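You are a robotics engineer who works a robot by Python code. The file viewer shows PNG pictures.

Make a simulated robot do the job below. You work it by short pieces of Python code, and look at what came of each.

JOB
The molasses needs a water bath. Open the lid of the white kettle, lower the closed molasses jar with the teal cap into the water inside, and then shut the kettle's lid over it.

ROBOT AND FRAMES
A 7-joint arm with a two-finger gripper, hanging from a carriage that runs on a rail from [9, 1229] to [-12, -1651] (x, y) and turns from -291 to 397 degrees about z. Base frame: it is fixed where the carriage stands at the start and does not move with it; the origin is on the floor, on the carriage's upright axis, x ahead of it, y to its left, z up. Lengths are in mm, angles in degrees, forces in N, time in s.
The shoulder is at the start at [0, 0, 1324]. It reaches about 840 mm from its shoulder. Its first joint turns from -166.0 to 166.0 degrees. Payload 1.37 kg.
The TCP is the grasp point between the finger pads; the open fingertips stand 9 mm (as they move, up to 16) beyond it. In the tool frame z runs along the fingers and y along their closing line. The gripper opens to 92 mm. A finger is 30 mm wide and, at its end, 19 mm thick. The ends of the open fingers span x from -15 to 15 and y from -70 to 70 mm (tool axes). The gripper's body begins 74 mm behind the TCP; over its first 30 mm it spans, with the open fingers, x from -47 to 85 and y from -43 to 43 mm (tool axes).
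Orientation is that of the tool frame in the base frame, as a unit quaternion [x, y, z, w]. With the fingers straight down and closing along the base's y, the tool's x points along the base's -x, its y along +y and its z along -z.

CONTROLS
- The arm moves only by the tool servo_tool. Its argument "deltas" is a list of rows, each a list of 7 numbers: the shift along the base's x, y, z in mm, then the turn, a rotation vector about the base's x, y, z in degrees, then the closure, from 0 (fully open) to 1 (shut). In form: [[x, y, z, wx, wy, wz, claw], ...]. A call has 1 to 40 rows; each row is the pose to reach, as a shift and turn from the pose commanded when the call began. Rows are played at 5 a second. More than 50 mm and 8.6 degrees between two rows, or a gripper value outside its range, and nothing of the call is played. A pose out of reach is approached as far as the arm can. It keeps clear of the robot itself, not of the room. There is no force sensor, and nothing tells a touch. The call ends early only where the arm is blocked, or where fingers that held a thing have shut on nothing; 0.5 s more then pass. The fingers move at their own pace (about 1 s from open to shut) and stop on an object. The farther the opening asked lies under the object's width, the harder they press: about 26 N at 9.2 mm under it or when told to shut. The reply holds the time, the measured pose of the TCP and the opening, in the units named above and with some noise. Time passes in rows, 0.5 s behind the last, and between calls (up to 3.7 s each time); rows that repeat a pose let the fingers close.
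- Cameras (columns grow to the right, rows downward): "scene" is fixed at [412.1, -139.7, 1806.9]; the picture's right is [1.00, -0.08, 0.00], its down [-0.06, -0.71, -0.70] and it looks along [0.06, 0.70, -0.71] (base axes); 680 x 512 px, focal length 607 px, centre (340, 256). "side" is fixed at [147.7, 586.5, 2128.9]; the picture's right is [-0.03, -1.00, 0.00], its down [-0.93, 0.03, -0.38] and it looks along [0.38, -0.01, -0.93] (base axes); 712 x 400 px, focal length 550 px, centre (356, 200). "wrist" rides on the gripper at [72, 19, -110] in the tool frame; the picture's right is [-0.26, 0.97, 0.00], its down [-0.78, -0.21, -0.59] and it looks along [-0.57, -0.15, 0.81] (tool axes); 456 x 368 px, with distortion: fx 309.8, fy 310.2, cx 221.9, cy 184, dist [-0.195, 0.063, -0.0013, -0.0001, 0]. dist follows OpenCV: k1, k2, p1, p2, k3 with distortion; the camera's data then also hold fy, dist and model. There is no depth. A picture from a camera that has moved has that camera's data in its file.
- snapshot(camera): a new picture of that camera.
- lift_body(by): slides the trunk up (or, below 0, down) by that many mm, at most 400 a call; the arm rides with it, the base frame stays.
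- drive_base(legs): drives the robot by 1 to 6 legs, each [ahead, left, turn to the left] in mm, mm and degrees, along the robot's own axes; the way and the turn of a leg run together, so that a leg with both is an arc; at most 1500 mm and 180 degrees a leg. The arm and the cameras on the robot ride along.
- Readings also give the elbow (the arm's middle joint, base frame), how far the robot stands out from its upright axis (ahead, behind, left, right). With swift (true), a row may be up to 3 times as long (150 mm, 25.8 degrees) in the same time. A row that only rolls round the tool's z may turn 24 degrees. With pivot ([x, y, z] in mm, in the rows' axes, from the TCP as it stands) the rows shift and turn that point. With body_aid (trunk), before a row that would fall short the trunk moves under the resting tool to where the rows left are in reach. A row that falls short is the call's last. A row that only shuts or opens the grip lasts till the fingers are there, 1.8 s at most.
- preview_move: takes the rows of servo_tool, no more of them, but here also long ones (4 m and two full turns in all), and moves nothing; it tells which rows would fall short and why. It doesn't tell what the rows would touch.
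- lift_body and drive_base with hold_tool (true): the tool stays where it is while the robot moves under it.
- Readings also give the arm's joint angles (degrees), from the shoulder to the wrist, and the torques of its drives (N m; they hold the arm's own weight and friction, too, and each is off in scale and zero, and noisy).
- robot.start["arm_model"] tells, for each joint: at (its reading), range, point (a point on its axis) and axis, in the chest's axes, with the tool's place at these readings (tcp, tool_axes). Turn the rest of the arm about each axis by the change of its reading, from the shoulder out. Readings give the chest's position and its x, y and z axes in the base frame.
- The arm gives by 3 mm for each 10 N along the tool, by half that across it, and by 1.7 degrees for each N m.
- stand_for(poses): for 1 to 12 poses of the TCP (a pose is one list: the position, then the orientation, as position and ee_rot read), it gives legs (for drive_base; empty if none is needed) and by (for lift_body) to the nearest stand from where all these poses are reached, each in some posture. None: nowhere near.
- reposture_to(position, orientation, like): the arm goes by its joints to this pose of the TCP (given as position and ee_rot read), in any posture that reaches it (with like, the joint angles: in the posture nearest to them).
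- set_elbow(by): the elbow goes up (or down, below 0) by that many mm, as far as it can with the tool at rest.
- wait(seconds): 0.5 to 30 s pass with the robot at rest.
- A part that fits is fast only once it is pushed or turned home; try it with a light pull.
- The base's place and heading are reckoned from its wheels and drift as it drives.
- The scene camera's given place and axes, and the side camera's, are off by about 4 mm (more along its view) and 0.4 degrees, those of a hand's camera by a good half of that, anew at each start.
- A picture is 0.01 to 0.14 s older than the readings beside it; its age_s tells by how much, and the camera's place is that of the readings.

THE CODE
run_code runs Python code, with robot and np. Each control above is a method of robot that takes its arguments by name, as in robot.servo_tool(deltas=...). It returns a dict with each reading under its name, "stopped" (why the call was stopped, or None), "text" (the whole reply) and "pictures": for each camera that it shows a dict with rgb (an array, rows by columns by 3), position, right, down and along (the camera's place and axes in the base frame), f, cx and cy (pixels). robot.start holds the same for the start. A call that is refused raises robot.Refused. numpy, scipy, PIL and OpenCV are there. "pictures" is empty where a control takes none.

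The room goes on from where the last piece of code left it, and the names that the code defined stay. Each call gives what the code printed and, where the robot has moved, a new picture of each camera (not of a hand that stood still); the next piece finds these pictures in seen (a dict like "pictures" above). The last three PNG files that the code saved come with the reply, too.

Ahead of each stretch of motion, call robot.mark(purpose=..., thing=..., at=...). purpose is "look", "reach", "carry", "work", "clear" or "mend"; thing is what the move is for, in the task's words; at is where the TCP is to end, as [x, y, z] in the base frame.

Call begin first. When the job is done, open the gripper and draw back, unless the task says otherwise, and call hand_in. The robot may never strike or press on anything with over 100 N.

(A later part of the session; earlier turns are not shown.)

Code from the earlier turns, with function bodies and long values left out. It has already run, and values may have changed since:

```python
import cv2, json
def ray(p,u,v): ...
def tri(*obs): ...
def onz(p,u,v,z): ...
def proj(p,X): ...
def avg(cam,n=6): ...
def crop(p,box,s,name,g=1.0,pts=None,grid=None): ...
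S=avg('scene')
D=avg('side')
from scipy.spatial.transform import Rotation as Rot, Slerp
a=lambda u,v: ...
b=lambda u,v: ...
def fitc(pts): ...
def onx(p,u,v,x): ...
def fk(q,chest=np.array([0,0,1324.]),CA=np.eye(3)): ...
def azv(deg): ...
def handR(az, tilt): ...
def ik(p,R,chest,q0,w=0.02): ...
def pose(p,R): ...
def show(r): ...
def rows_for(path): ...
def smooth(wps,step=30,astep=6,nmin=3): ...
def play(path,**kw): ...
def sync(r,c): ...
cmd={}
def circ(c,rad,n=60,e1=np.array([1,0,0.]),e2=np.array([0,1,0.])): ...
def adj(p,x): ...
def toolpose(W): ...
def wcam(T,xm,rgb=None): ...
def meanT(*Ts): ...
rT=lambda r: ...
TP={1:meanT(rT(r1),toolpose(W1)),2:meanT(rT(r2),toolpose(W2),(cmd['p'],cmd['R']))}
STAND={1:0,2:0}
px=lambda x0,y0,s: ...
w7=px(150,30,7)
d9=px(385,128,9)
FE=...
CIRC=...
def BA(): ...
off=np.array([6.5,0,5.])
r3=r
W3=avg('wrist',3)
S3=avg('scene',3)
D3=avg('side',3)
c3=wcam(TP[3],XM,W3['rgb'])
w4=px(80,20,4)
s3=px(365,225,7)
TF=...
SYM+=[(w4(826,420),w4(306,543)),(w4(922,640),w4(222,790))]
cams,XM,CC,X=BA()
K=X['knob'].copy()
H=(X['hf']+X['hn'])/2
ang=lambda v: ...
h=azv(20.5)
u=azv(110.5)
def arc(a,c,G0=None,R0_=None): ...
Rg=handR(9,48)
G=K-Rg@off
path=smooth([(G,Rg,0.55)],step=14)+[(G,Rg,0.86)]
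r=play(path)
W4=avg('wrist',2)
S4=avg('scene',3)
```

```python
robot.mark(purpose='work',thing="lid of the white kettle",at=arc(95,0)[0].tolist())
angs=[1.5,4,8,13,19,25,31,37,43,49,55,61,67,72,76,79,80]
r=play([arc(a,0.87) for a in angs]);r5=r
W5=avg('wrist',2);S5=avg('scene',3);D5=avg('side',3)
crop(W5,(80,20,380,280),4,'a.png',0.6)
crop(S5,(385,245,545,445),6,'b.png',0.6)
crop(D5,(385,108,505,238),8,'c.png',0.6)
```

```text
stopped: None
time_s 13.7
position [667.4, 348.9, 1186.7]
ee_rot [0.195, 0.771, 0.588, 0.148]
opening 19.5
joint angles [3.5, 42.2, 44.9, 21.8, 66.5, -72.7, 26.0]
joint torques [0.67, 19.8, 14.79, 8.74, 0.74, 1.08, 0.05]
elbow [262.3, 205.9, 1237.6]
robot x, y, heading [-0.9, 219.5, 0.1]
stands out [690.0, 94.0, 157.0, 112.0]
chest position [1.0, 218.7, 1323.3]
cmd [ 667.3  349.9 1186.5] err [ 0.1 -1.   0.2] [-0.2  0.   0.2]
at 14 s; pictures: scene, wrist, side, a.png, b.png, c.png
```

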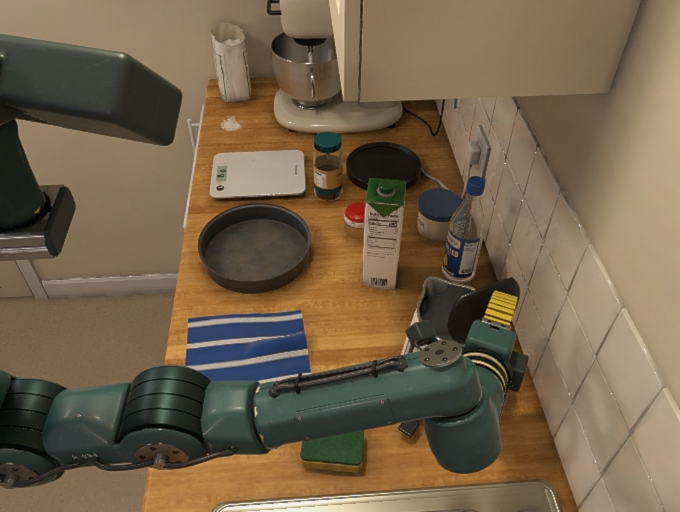

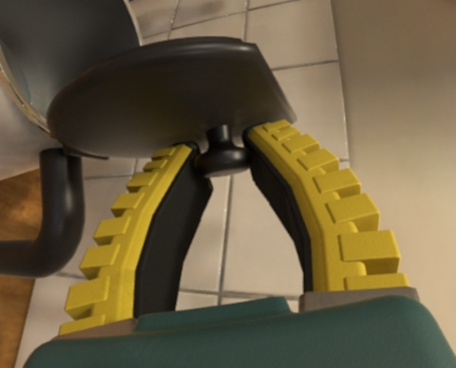

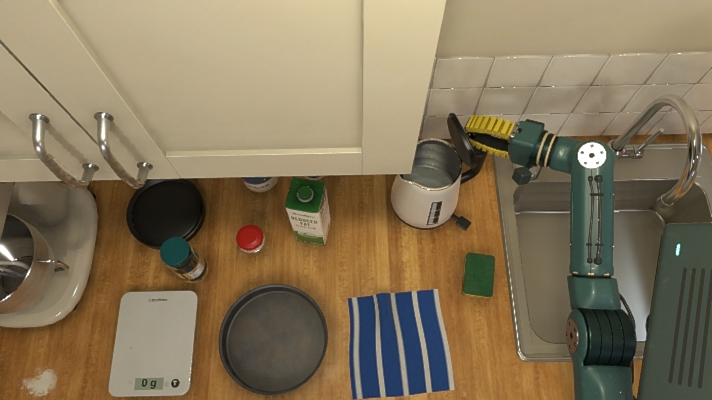

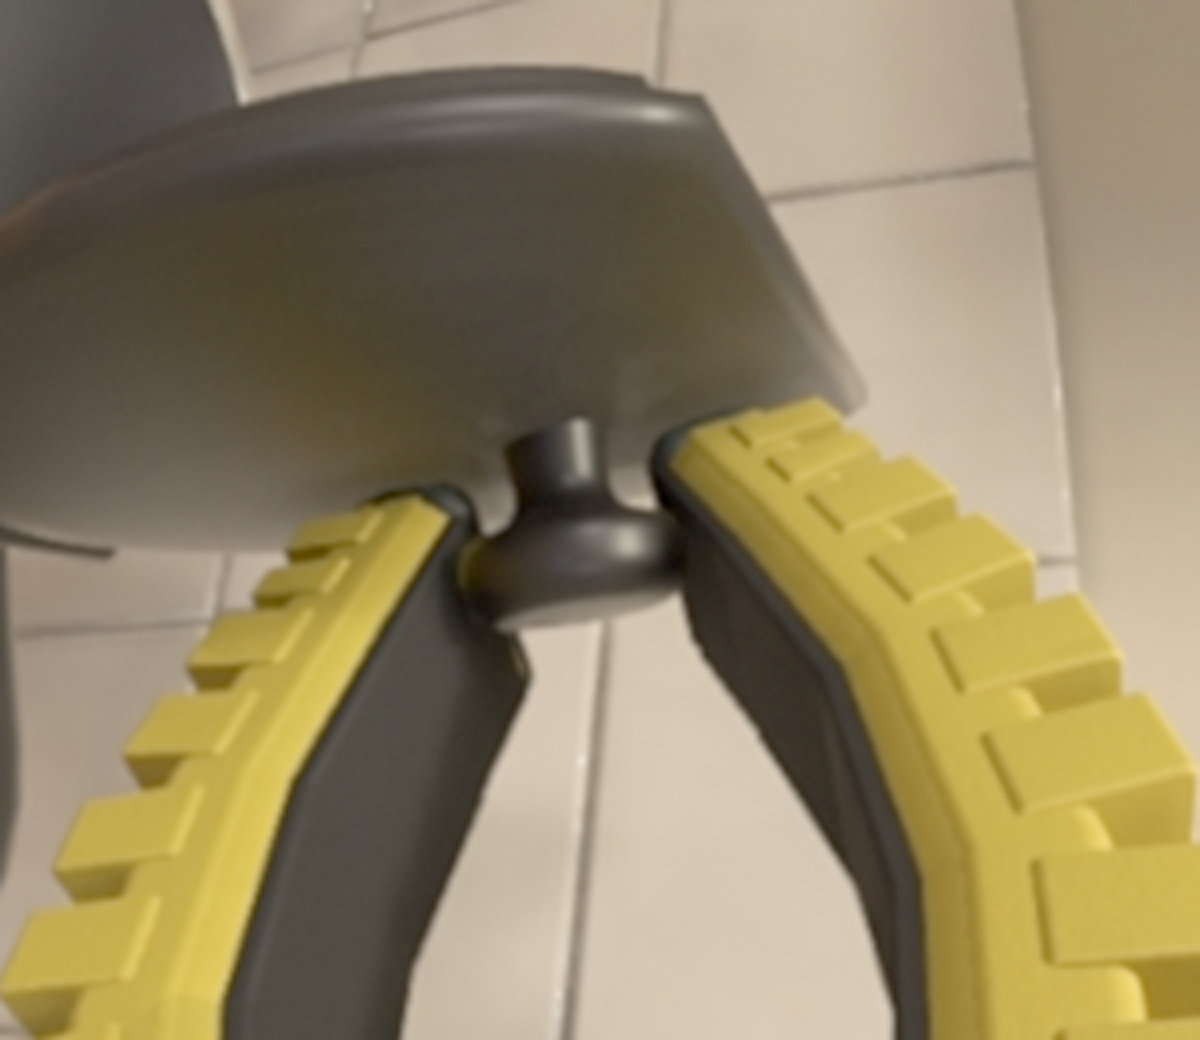

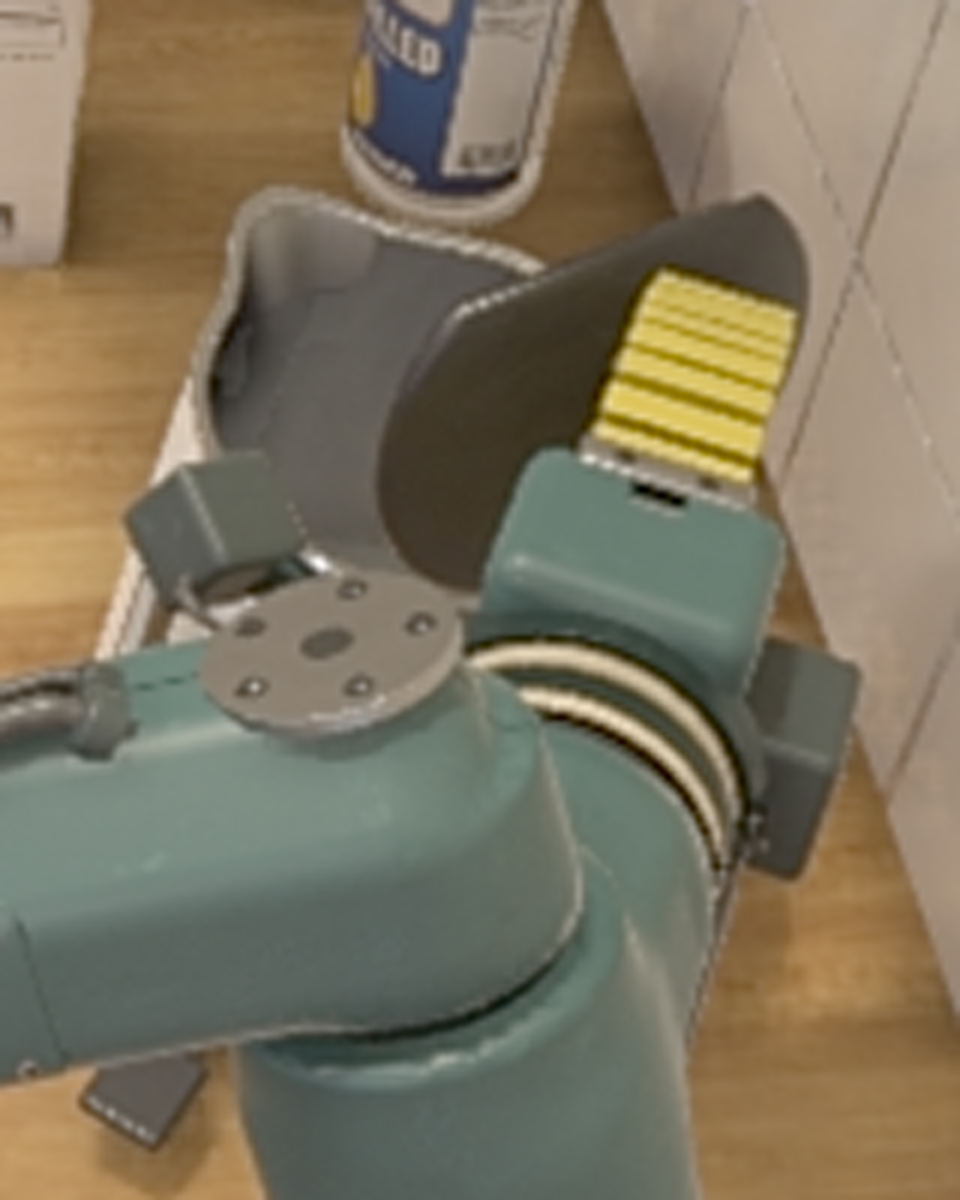

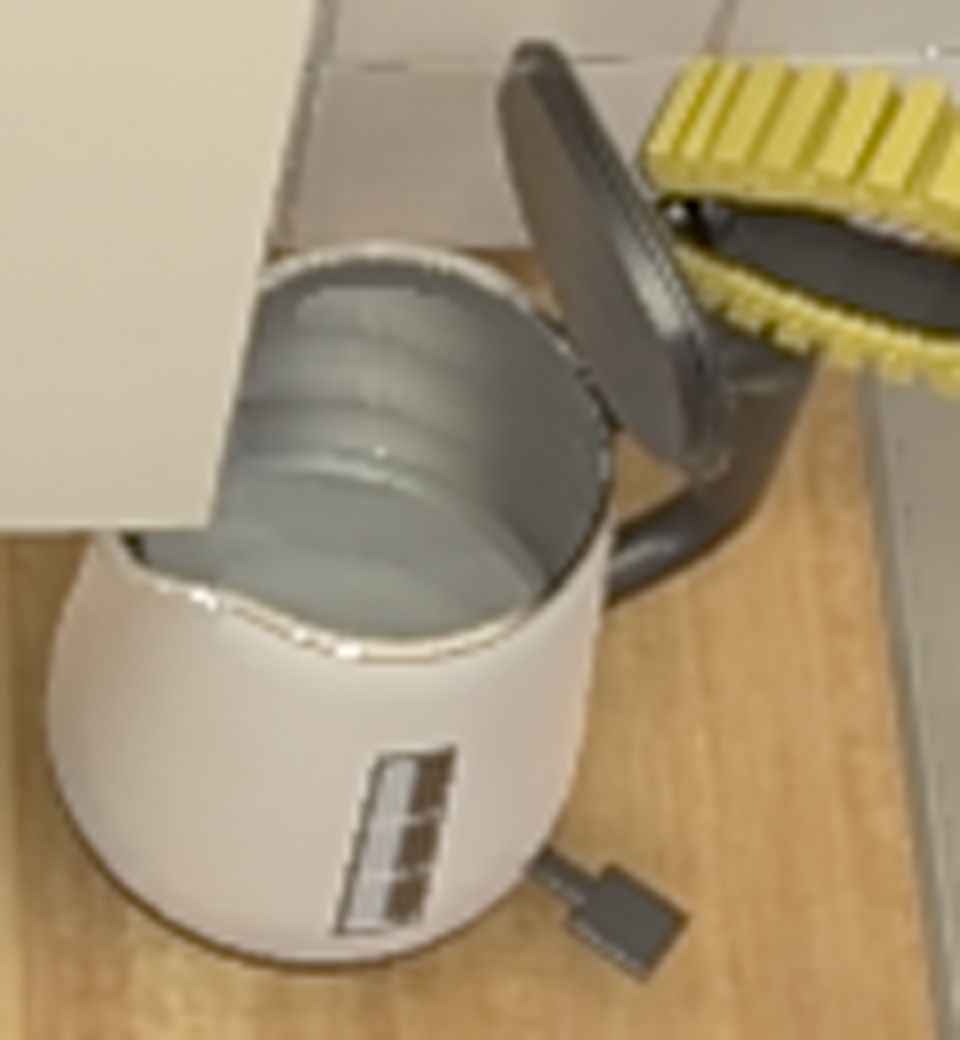

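```python
def shift(A,B,box):
    x0,y0,x1,y1=box
    g=lambda p:np.asarray(p['rgb'],np.float32).mean(2)
    M=np.array([[1,0,x0],[0,1,y0]],np.float32)
    cc,M=cv2.findTransformECC(g(A)[y0:y1,x0:x1].copy(),g(B),M,cv2.MOTION_TRANSLATION,(3,100,1e-6),None,1)
    return round(float(M[0,2]-x0),2),round(float(M[1,2]-y0),2),round(cc,3)
GA=(422,196,448,228)
print('at 80',shift(D,D5,GA))
r=play([arc(a,0.87) for a in [83,87,90,91]])
D6=avg('side',3);print(shift(D,D6,GA),shift(D5,D6,(405,180,452,196)))
crop(seen['wrist'] if 0 else avg('wrist',1),(80,20,380,280),4,'a.png',0.6)
```

```text
at 80 (0.09, 0.02, 0.996)
stopped: None
time_s 15.0
position [673.2, 336.5, 1184.3]
ee_rot [0.224, 0.721, 0.647, 0.11]
opening 17.4
joint angles [6.6, 46.3, 37.5, 20.5, 76.6, -72.5, 25.4]
joint torques [-0.21, 16.51, 12.09, 6.62, 0.58, 0.25, 0.25]
elbow [271.8, 185.9, 1236.3]
robot x, y, heading [-0.9, 219.4, 0.1]
stands out [697.0, 94.0, 140.0, 132.0]
chest position [1.5, 218.6, 1323.3]
cmd [ 672.4  336.2 1181.7] err [0.8 0.3 2.6] [-0.5 -0.7  0. ]
(2.56, -1.88, 0.903) (6.14, -3.3, 0.884)
at 15 s; pictures: scene, wrist, side, a.png
```

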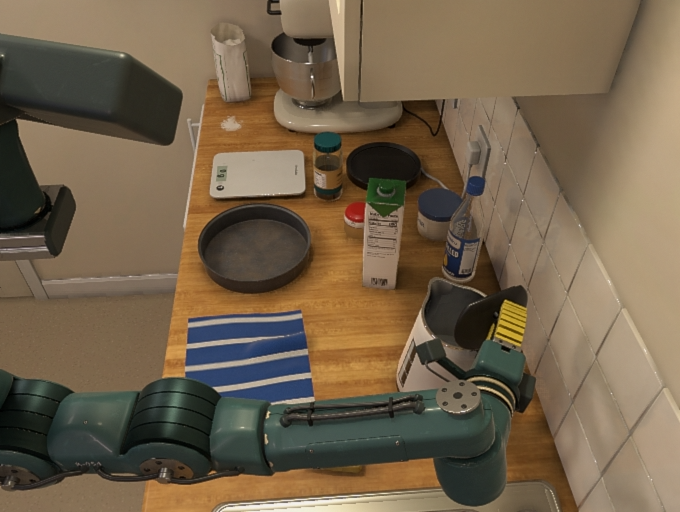

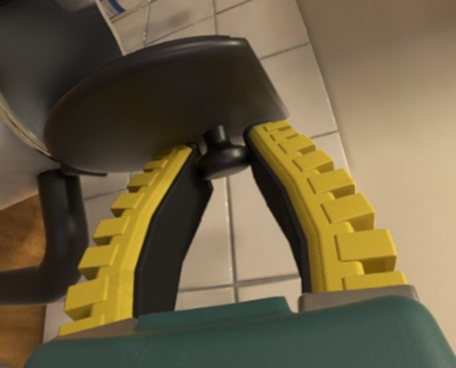

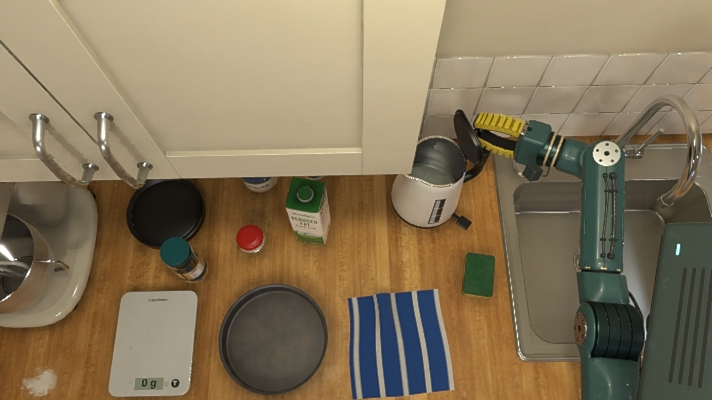

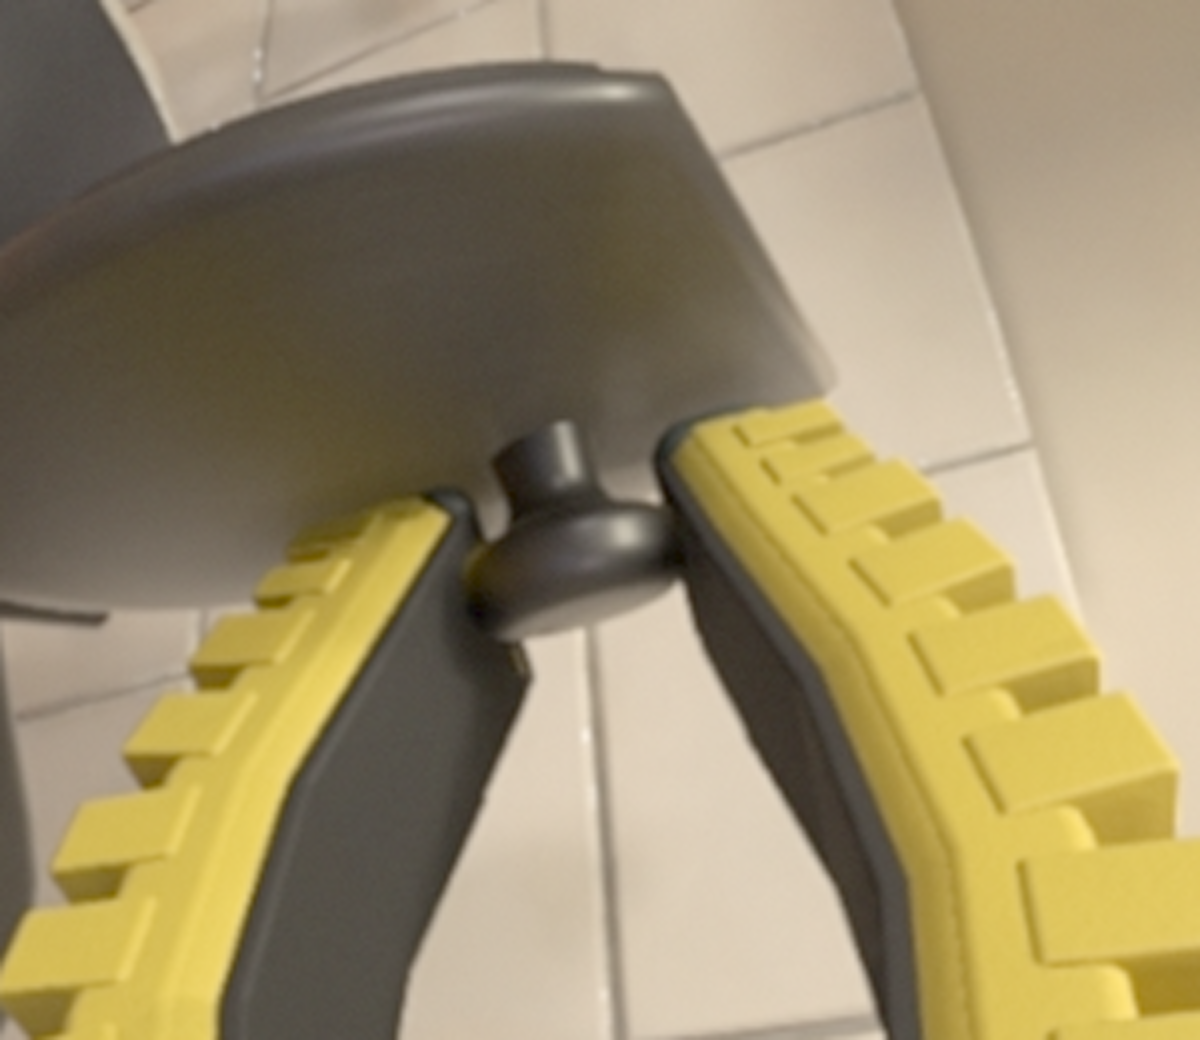

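```python
robot.mark(purpose='mend',thing="lid of the white kettle",at=arc(79.5,0)[0].tolist())
r=play([arc(a,0.87) for a in [89.5,87,84.5,82.5,81,80,79.5]]);r7=r
D7=avg('side',3);W7=avg('wrist',2);S7=avg('scene',3)
print(shift(D,D7,GA),shift(D5,D7,(405,180,452,196)),shift(D,D7,(450,208,476,234)),shift(S5,S7,(415,270,455,305)),shift(D5,D7,(443,110,462,140)))
crop(W7,(0,0,380,280),3,'a.png',0.6)
crop(D7,(385,108,505,238),8,'c.png',0.6)
```

```text
stopped: None
time_s 16.7
position [667.1, 351.9, 1186.1]
ee_rot [0.196, 0.771, 0.587, 0.15]
opening 18.8
joint angles [3.3, 41.4, 45.4, 22.5, 66.0, -72.4, 26.4]
joint torques [0.73, 18.84, 14.9, 8.64, 0.48, 1.11, -0.07]
elbow [265.4, 205.5, 1233.0]
robot x, y, heading [-0.9, 219.5, 0.1]
stands out [689.0, 94.0, 158.0, 110.0]
chest position [1.1, 218.8, 1323.3]
cmd [ 667.   350.5 1186.6] err [ 0.1  1.4 -0.5] [ 0.2  0.1 -0.1]
(0.19, -0.14, 0.989) (0.1, -0.3, 0.945) (0.1, -0.04, 0.998) (0.33, 0.21, 0.978) (0.43, -0.19, 0.994)
at 17 s; pictures: scene, wrist, side, a.png, c.png
```

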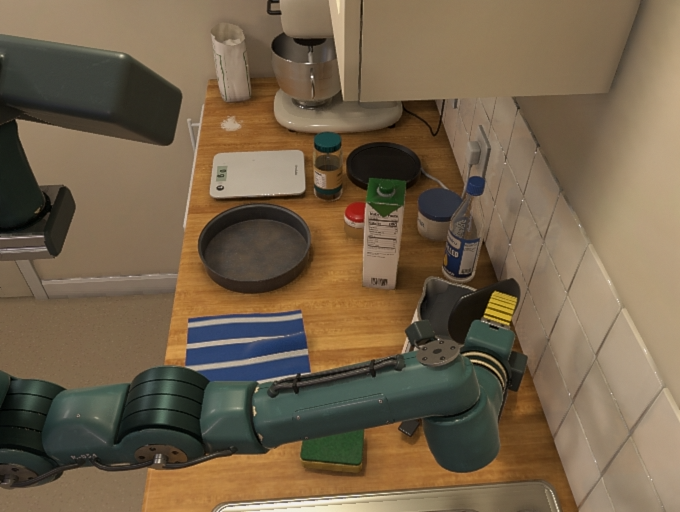

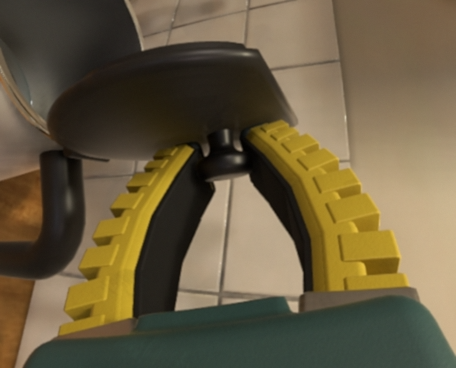

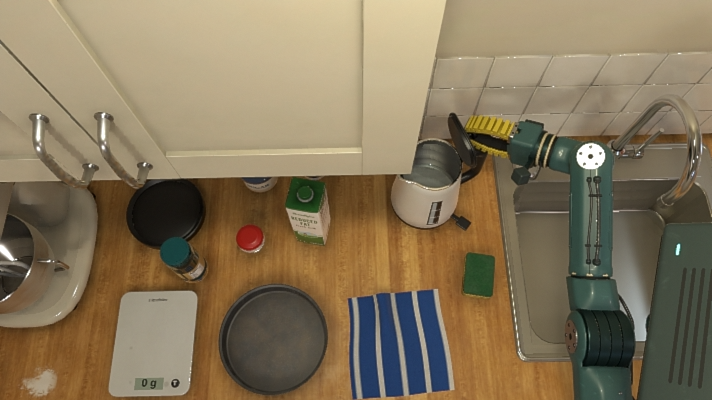

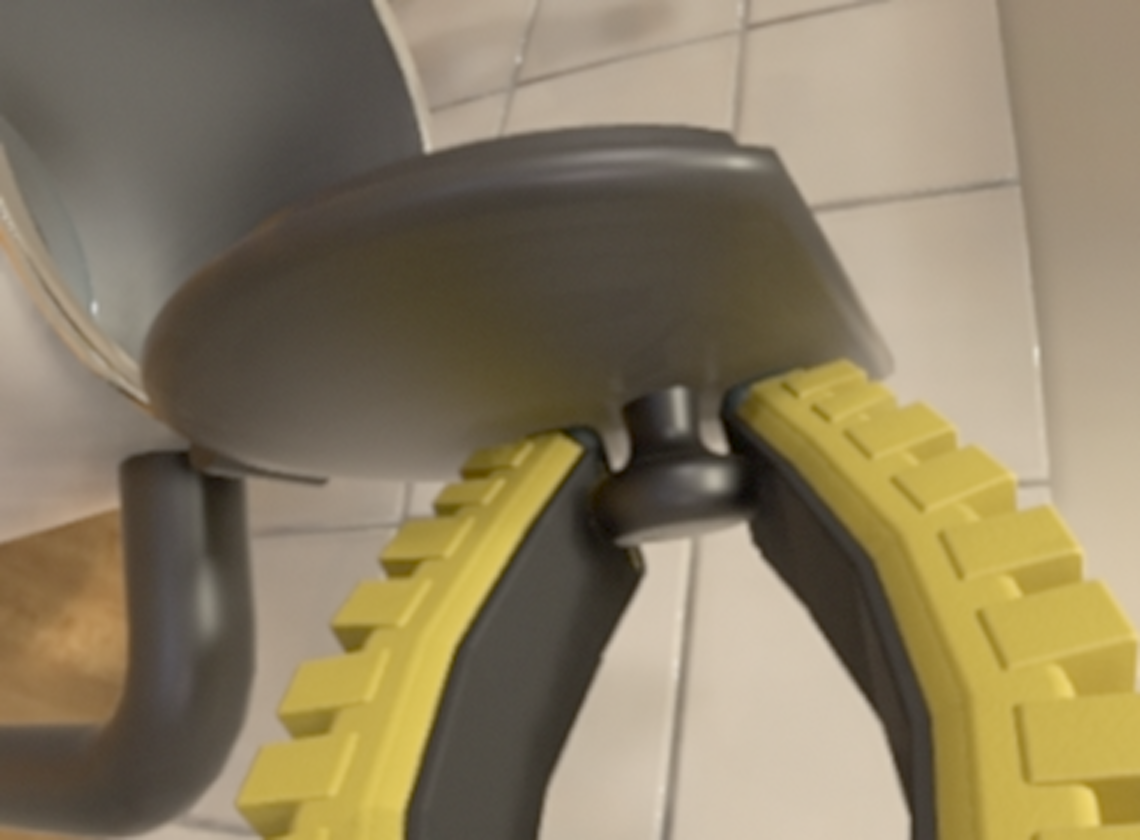

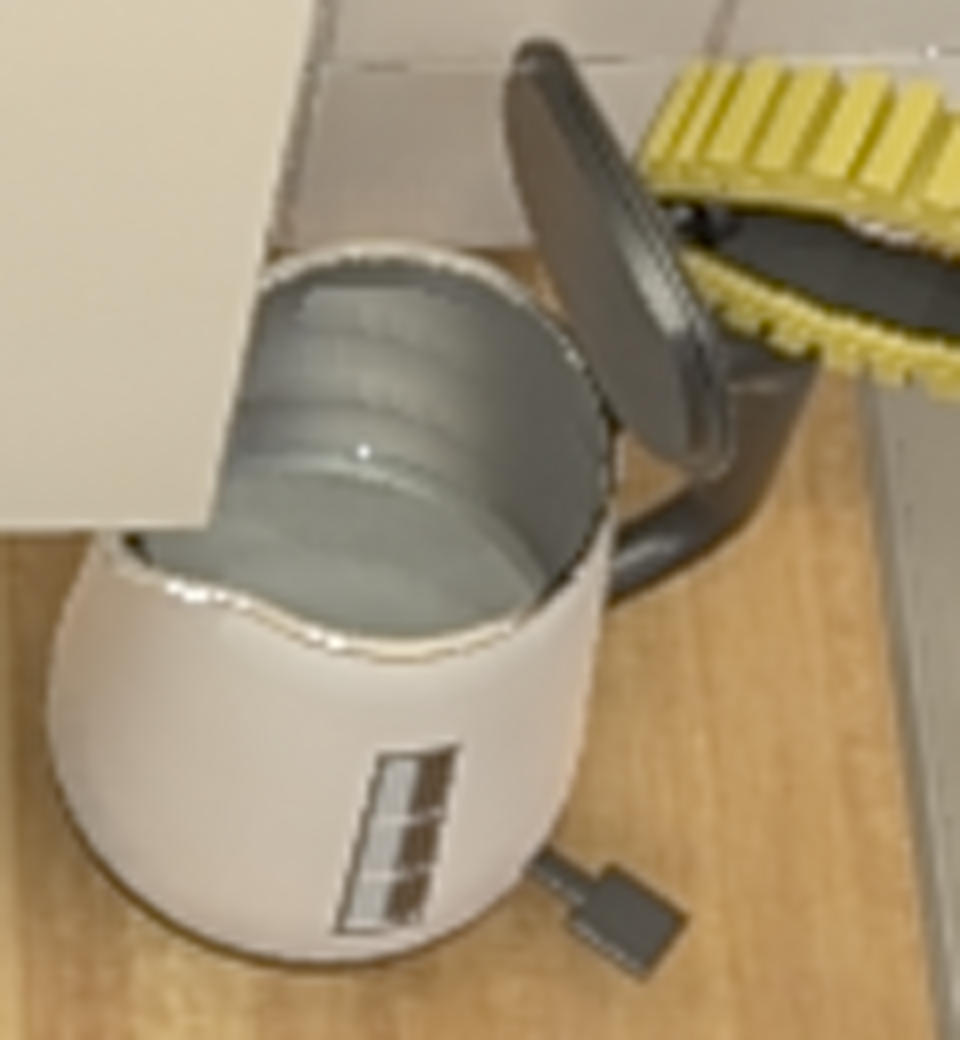

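```python
Sc,Dc=cams['S'],cams['D']
def withrgb(c,p):q=dict(c);q['rgb']=p['rgb'];return q
def fkr(r):return fk(r['joint angles'],np.array(r['chest position']),np.array(r['chest axes']).T)
Xd,e=tri((Sc,385+328/6,245+645/6),(Dc,592,155.5));p5,R5=rT(r5);Wr=p5-223*R5[:,2]
print('disc',Xd,e,Wr,np.linalg.norm(Xd-Wr),fkr(r5)[0][5])
print('forearm width',np.linalg.norm(onz(Dc,572,200,1280)-onz(Dc,613,200,1280)))
print('cupb',tri((Sc,343.5,101),(Dc,411,174)),onz(Sc,609,92,1418),onz(Sc,360,101.5,1418))
def ony(p,u_,v_,y):
    o,d=ray(p,u_,v_);return o+d*(y-o[1])/d[1]
print('cupb edge',onx(Dc,445,0,475),ony(Sc,330,0,508))
d8=px(385,108,8)
inner=[(275,292),(330,268),(390,264),(460,278),(520,315),(570,370),(600,440),(590,540),(540,602),(470,632),(400,640)]
print('inner rim',fitc([onz(Dc,*d8(*q),1105) for q in inner]))
foot=[(65,780),(130,885),(220,950),(320,970),(420,955),(500,905)]
for z in (912,918,925):print('foot',z,fitc([onz(Dc,*d8(*q),z) for q in foot]))
wat=[(250,478),(310,465),(380,472),(450,497),(500,535),(540,585)]
for z in (960,980,1000,1020):print('water',z,[round(np.linalg.norm(onz(Dc,*d8(*q),z)[:2]-CC[:2]),1) for q in wat])
s6=px(385,245,6)
sp=[(210,385),(225,335),(245,290),(245,240),(262,208),(300,205),(345,220),(385,240),(450,255),(510,275)]
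print('spout',np.array([[(onz(Sc,*s6(*q),1105)-CC[:3])@e_ for e_ in(h,u)] for q in sp]).tolist().__repr__()[:0],np.array([[(onz(Sc,*s6(*q),1105)-CC[:3])@e_ for e_ in(h,u)] for q in sp]).T)
J=X['jar']
crop(withrgb(Sc,S),(300,122,360,212),11,'a.png',0.6,pts=[(circ(J,29),(255,0,0)),(circ([*J[:2],915],31),(255,0,0))])
crop(withrgb(Dc,D),(150,228,220,293),13,'b.png',0.6,pts=[(circ(J,29),(255,0,0)),(circ([*J[:2],915],31),(255,0,0))])
print('cloth',tri((Sc,301,311),(Dc,348,297)),'flour',tri((Sc,231,124),(Dc,41,383)),'sink',tri((Sc,553,486),(Dc,496,149)))
```

```text
disc [ 543.1  202.4 1321. ] [1.8, 1.8] [ 565.4  159.6 1245.7] 89.3529855511521 [ 565.4  160.2 1243.5]
forearm width 67.22196212330026
cupb (array([ 473.2,  508.8, 1419.9]), [2.6, 2.6]) [ 807.4  507.  1418. ] [ 496.   511.3 1418. ]
cupb edge [ 475.   509.4 1753.2] [ 460.8  508.  1544.6]
inner rim (array([637.4, 422.8,  53.7]), np.float64(1.3))
foot 912 (array([641.1, 420.2,  76.1]), np.float64(0.8))
foot 918 (array([638.7, 421. ,  75.8]), np.float64(0.8))
foot 925 (array([635.8, 422. ,  75.3]), np.float64(0.8))
water 960 [np.float64(62.8), np.float64(64.3), np.float64(65.2), np.float64(67.1), np.float64(68.0), np.float64(69.2)]
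water 980 [np.float64(54.4), np.float64(54.7), np.float64(55.0), np.float64(57.5), np.float64(59.6), np.float64(62.7)]
water 1000 [np.float64(46.7), np.float64(45.2), np.float64(44.9), np.float64(48.1), np.float64(51.9), np.float64(57.1)]
water 1020 [np.float64(40.0), np.float64(36.1), np.float64(34.7), np.float64(39.1), np.float64(45.0), np.float64(52.8)]
spout  [[-47.4 -35.6 -23.2 -14.4  -4.5   5.1  12.9  18.6  31.1  41.3]
 [ 28.1  40.7  51.6  66.5  74.3  70.9  61.4  50.9  39.3  26.8]]
cloth (array([407., 605., 913.]), [4.6, 4.6]) flour (array([ 244.8, 1243.8,  922.2]), [2.7, 2.7]) sink (array([773.6, 232.4, 905.1]), [0.9, 0.9])
at 17 s; pictures: a.png, b.png
```

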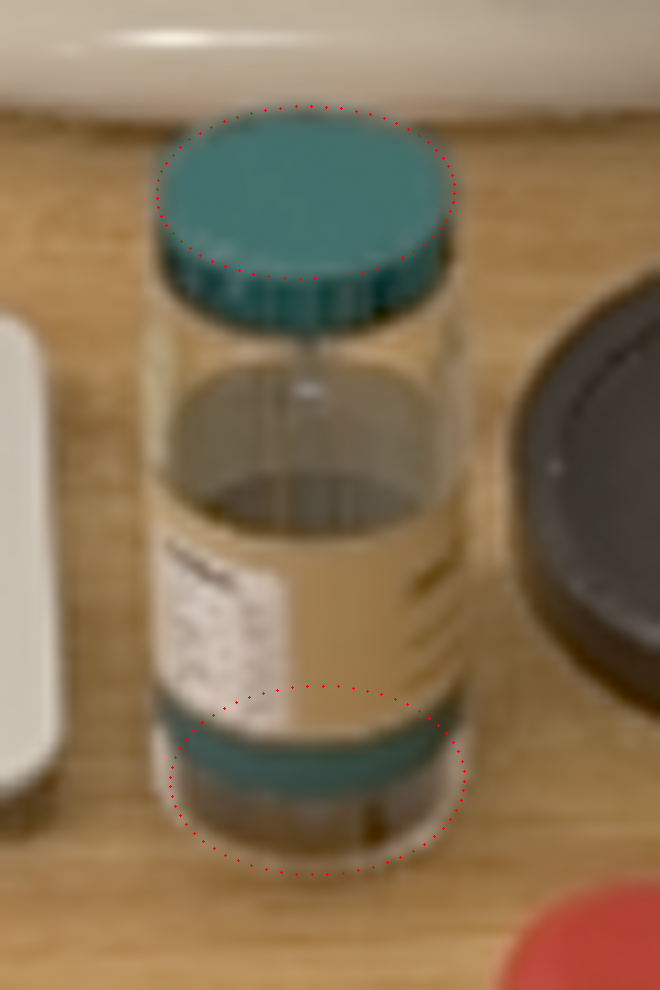

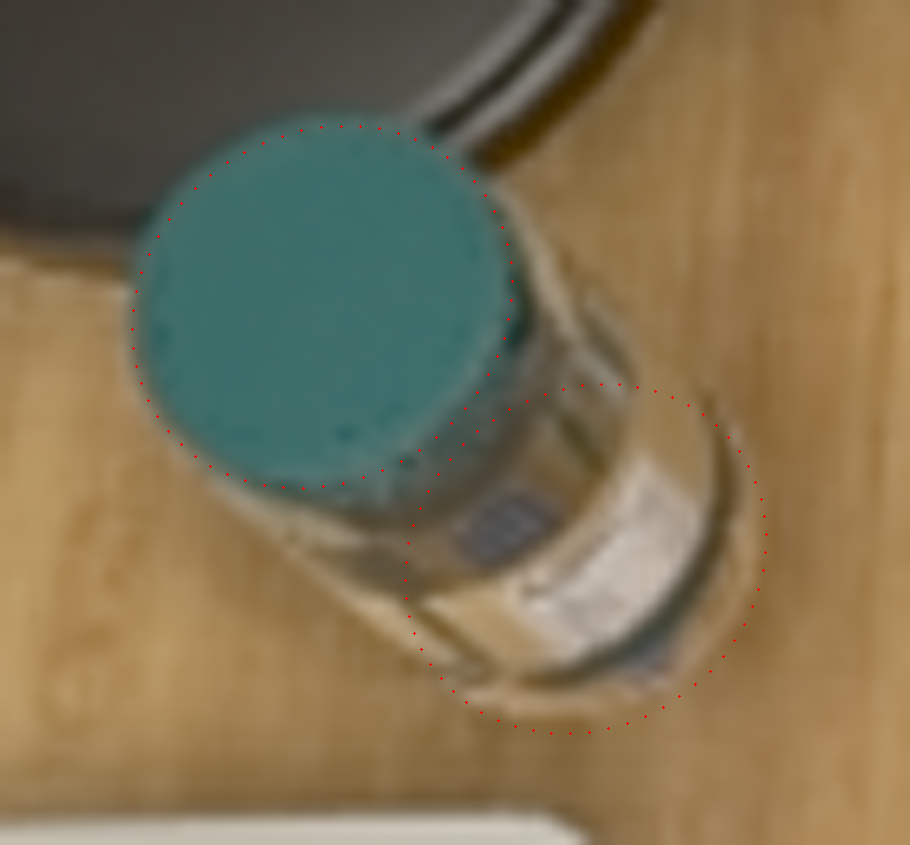

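```python
pO,RO,_=arc(79.5,0)
back=pO-55*RO[:,2]
robot.mark(purpose='clear',thing="lid of the white kettle",at=back.tolist())
path=[(pO,RO,0.52)]+[(pO-d*RO[:,2],RO,0.5) for d in (6,20,38,55)]
r=play(path);r8=r
D8=avg('side',3);W8=avg('wrist',2);S8=avg('scene',3)
print(shift(D,D8,GA),shift(D5,D8,(405,180,452,196)),shift(D7,D8,(443,110,462,140)))
crop(W8,(0,0,380,280),3,'a.png',0.6)
```

```text
stopped: None
time_s 18.6
position [642.1, 304.1, 1201.7]
ee_rot [0.196, 0.771, 0.587, 0.15]
opening 45.1
joint angles [8.5, 34.0, 54.2, 25.9, 67.3, -78.8, 28.9]
joint torques [-0.24, 16.85, 13.71, 8.06, 0.85, 0.54, -0.04]
elbow [242.8, 181.0, 1228.0]
robot x, y, heading [-0.9, 219.5, 0.1]
stands out [666.0, 94.0, 123.0, 157.0]
chest position [1.3, 218.6, 1323.3]
cmd [ 641.7  304.  1201.3] err [0.4 0.1 0.4] [ 0.2  0.1 -0.1]
(0.05, -0.01, 0.997) (-0.07, 0.02, 0.978) (-0.51, 0.31, 0.993)
at 19 s; pictures: scene, wrist, side, a.png
```

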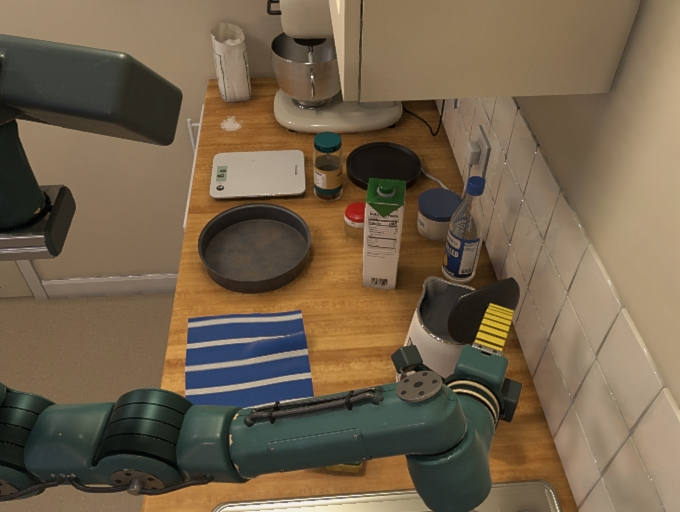

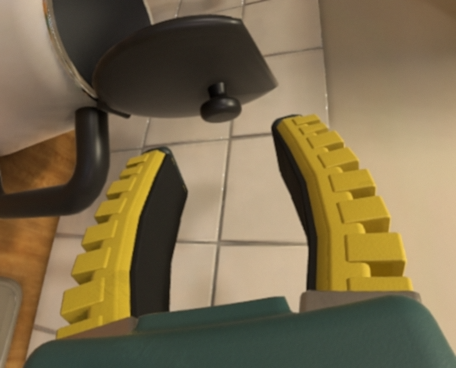

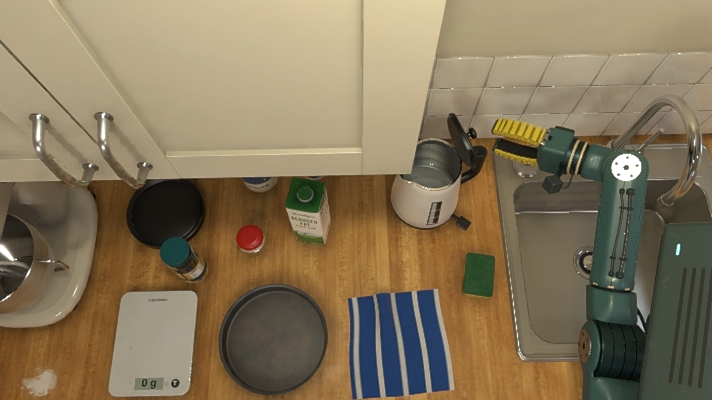

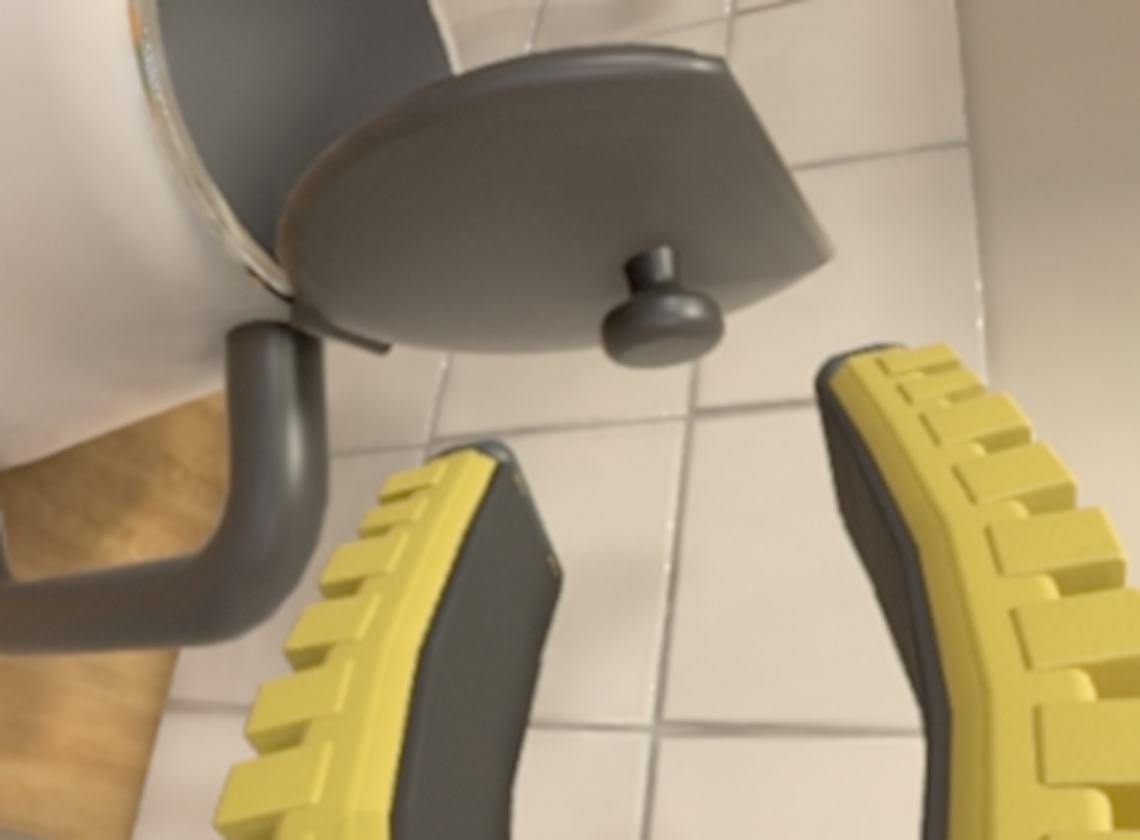

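```python
Rj=handR(20.5,24)
robot.mark(purpose='reach',thing="molasses jar with the teal cap",at=[480,948,1057])
mid=lambda A,B,t:Slerp([0,1],Rot.from_matrix([A,B]))(t).as_matrix()
path=smooth([([520,315,1198],mid(RO,Rj,0.3),0.35),([430,440,1185],mid(RO,Rj,0.7),0.15),([405,560,1175],Rj,0.05)],step=34,astep=6.3)
pv=robot.preview_move(deltas=rows_for(path))['text'];print(len(path),pv)
if pv.startswith('every'):
    r=play(path);r9=r;W9=avg('wrist',2);S9=avg('scene',4);D9=avg('side',4)
    TP[9]=meanT(rT(r9),toolpose(W9),(cmd['p'],cmd['R']));STAND[9]=0
    if r['stopped'] is None:
        r=robot.drive_base(legs=[[2.2,310,0]]);show(r);r10=r;W10=avg('wrist',2)
        sync(r,0.05)
        crop(S9,(405,255,535,375),8,'a.png',0.55);crop(W9,(0,0,456,368),2,'b.png',0.6)
```

```text
17 every row is in reach
stopped: None
time_s 22.6
position [405.0, 559.2, 1175.2]
ee_rot [-0.172, 0.963, 0.036, 0.204]
opening 87.6
joint angles [-51.7, 16.5, 75.0, 37.2, -12.9, -107.6, 25.2]
joint torques [-0.54, 13.99, 12.86, 6.37, -1.08, 0.41, -0.15]
elbow [124.0, 375.6, 1216.5]
robot x, y, heading [-0.9, 219.4, 0.1]
stands out [443.0, 94.0, 408.0, 94.0]
chest position [1.2, 218.5, 1323.3]
cmd [ 405.  560. 1175.] err [ 0.  -0.8  0.2] [-0.1  0.1 -0.3]
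stopped: None
time_s 24.8
position [409.6, 868.0, 1176.1]
ee_rot [-0.171, 0.963, 0.037, 0.205]
opening 87.6
joint angles [-51.7, 16.5, 75.0, 37.3, -12.8, -107.6, 25.2]
joint torques [-0.87, 13.36, 12.96, 6.73, -1.01, 0.49, -0.14]
elbow [128.4, 683.2, 1214.0]
robot x, y, heading [5.0, 526.6, -0.1]
stands out [443.0, 94.0, 408.0, 94.0]
chest position [4.2, 529.0, 1324.6]
at 25 s; pictures: scene, wrist, side, a.png, b.png
```

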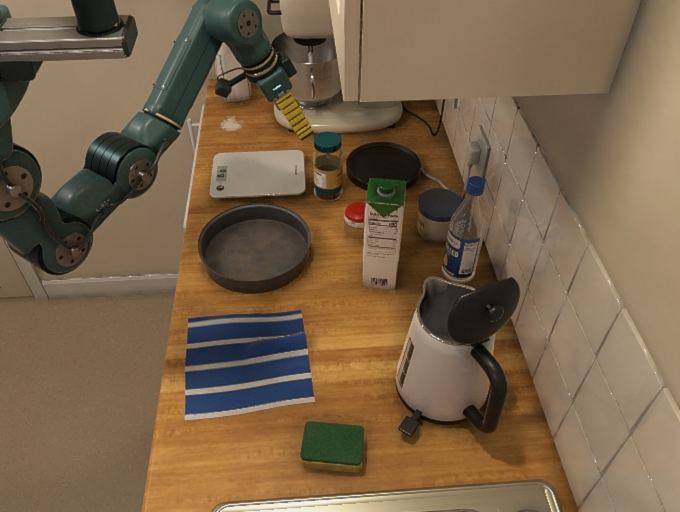

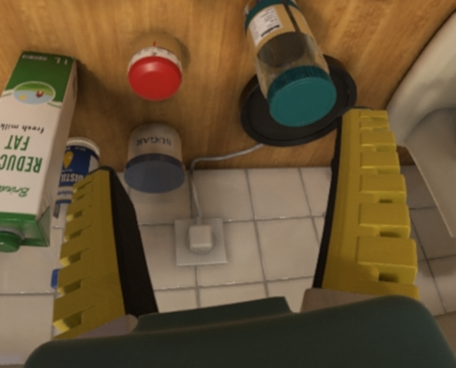

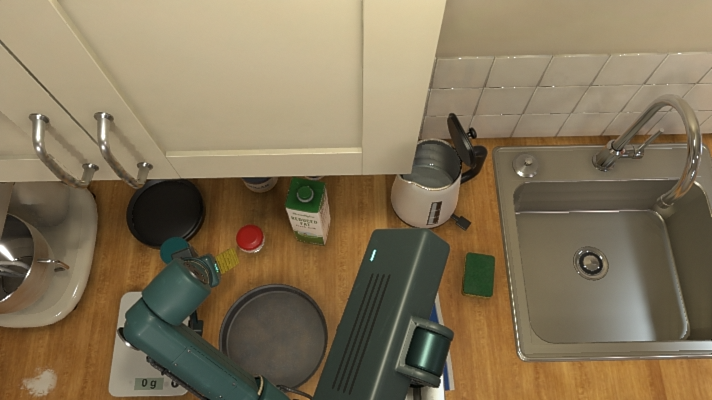

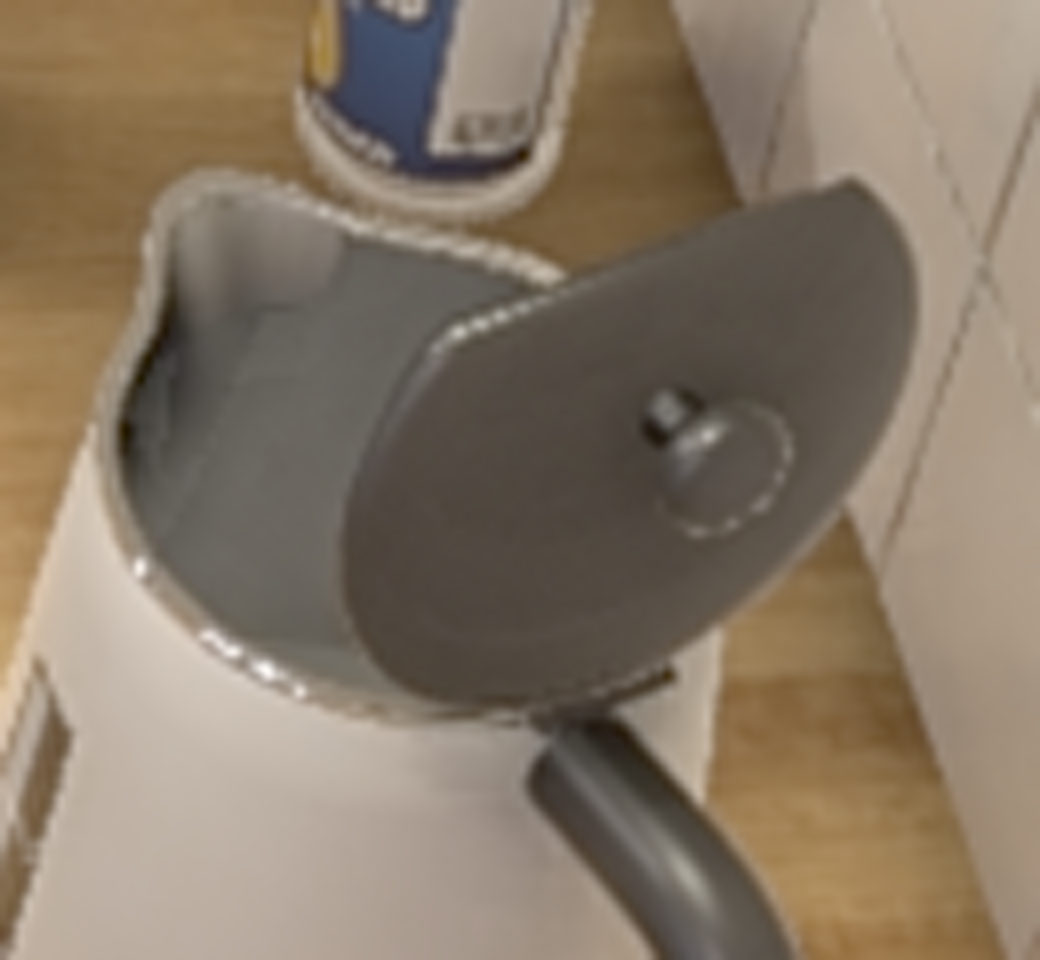

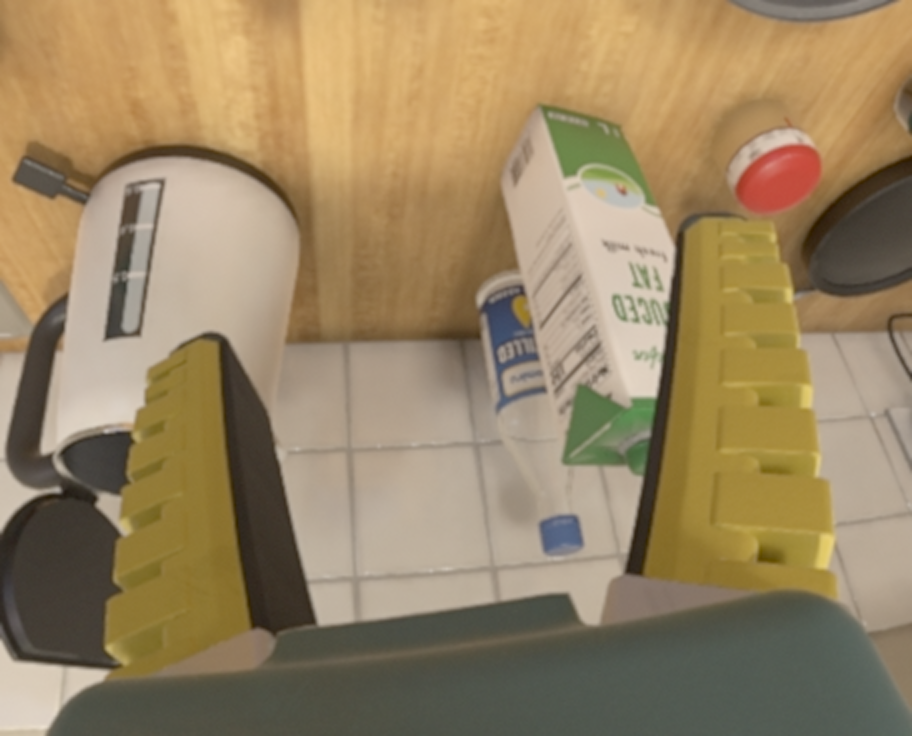

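```python
w2=px(0,0,2)
TP[10]=meanT(rT(r10),toolpose(W10),(np.array([407.5,869.5,1175]),Rj));STAND[10]=1
cmd.update(p=TP[10][0].copy(),R=Rj.copy())
FE['g1'].append((9,w2(106,339)));FE['g2'].append((9,w2(140,336)));FE['bot'].append((9,w2(561,535)))
FE['sw1']=[('S',(380+110/6,260+1012/6)),('D',d9(722,922)),(9,w2(24,157))]
FE['sw2']=[('S',(380+185/6,260+1050/6)),('D',d9(774,850)),(9,w2(13,181))]
FE['red']=[('D',(220+148/5,120+587/5)),(9,w2(779,182)),(10,(154.5,79))]
FE['mb']=[('S',(363,286)),(9,w2(539,105)),(10,(22,52)),('D',(220+522/5,120+627/5))]
crop(W10,(225,0,365,140),7,'a.png',0.6)
def teal_edge(W):
    im=np.asarray(W['rgb'],float);m=((im[...,1]-im[...,0]>18)&(im[...,2]-im[...,0]>18)).astype(np.uint8);return m
FE['jar'].append((10,(303.5,102)))
cams,XM,CC,X=BA()
```

```text
cam [5.68, -0.86, 7.17, 0.06, -0.02, -0.01, 0.08, 7.5, -0.48, 0.17, 0.05, 0.04, -0.59, -3.33, 2.66, -0.07, 0.06, 0.07, -0.0, 0.0, -0.0, 0.05, -1.7, -0.03, 0.1, 0.0, -0.03, 0.01, -0.01, 0.01, -0.31, 0.64, -0.14, 0.03, -0.0, 0.1, 0.26, -0.17, 0.05, 0.01, 0.02, -0.03, -0.13, -0.3, 0.12, -0.06, -0.02, -0.05, 0.01, -0.06, -0.04, 0.02, 0.02, -0.03] rms 0.9020798919677964
circle [ 639.6  424.1 1106.4   58.7]
g1 [ 576.3  403.6 1052.5] [(2, array([ 0.3, -1.4])), ('D', array([ 0.1, -0.1])), ('S', array([ 0.2, -0.2])), (9, array([-1. ,  0.2]))]
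g2 [ 573.2  424.6 1053.2] [(2, array([-0.3, -0.6])), ('D', array([0.2, 0.3])), ('S', array([ 0.5, -0.6])), (9, array([-0.1, -0. ]))]
knob [ 634.6  435.5 1131.2] [(2, array([-0. ,  0.8])), ('D', array([-0.3,  0.1])), ('S', array([-0. ,  0.5])), (3, array([0.2, 0.1]))]
cutn [ 587.6  449.  1107.7] [(2, array([-0.1,  0.8])), ('D', array([-0.6, -0.1])), ('S', array([-0.2,  0.4]))]
cutf [ 662.7  476.5 1109. ] [(2, array([-0.1, -0. ])), ('S', array([ 0. , -0.5])), (3, array([-0.4, -0.3]))]
hf [ 673.5  371.3 1108.9] [(2, array([0.4, 0.1])), ('D', array([ 0.1, -0.8])), ('S', array([-0.1, -0.3])), (3, array([-0.8, -0.7]))]
hn [ 647.2  360.1 1108.5] [(2, array([0.4, 0.6])), ('S', array([-0. ,  0.1])), (3, array([-0.1, -0.2]))]
bot [ 727.3  684.5 1132.6] [(2, array([-0.1, -0. ])), ('S', array([0. , 0.1])), (9, array([0.4, 0.4]))]
cloth [203.7 391.4 912. ] [(1, array([0.1, 0.1])), ('S', array([-1.3,  0.2])), ('D', array([-0.2, -4.9]))]
jar [ 479.7  956.3 1057.6] [('S', array([-0.2,  0.1])), ('D', array([-0.2, -0.1])), (10, array([-0.3,  0.1]))]
milk [ 566.6  684.3 1140.4] [('S', array([ 0.3, -0.1])), ('D', array([0.1, 0.4]))]
stem [ 631.1  435.4 1118.8] [(3, array([-0.1, -0. ])), (2, array([0.1, 0. ]))]
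sw1 [550.3 334.9 930. ] [('S', array([ 0.3, -0.2])), ('D', array([0.2, 0.2])), (9, array([-0. , -0.5]))]
sw2 [567.8 320.7 932.7] [('S', array([ 0.2, -0.1])), ('D', array([0. , 0.5])), (9, array([-0. ,  0.1]))]
red [537.1 824.2 962.2] [('D', array([0.1, 0. ])), (9, array([ 0. , -0.3])), (10, array([0.1, 0.3]))]
mb [529.3 660.2 910.6] [('S', array([ 0.3, -0.3])), (9, array([-0.3,  0.3])), (10, array([ 0. , -0.6])), ('D', array([0.1, 0.3]))]
at 25 s; pictures: a.png
```

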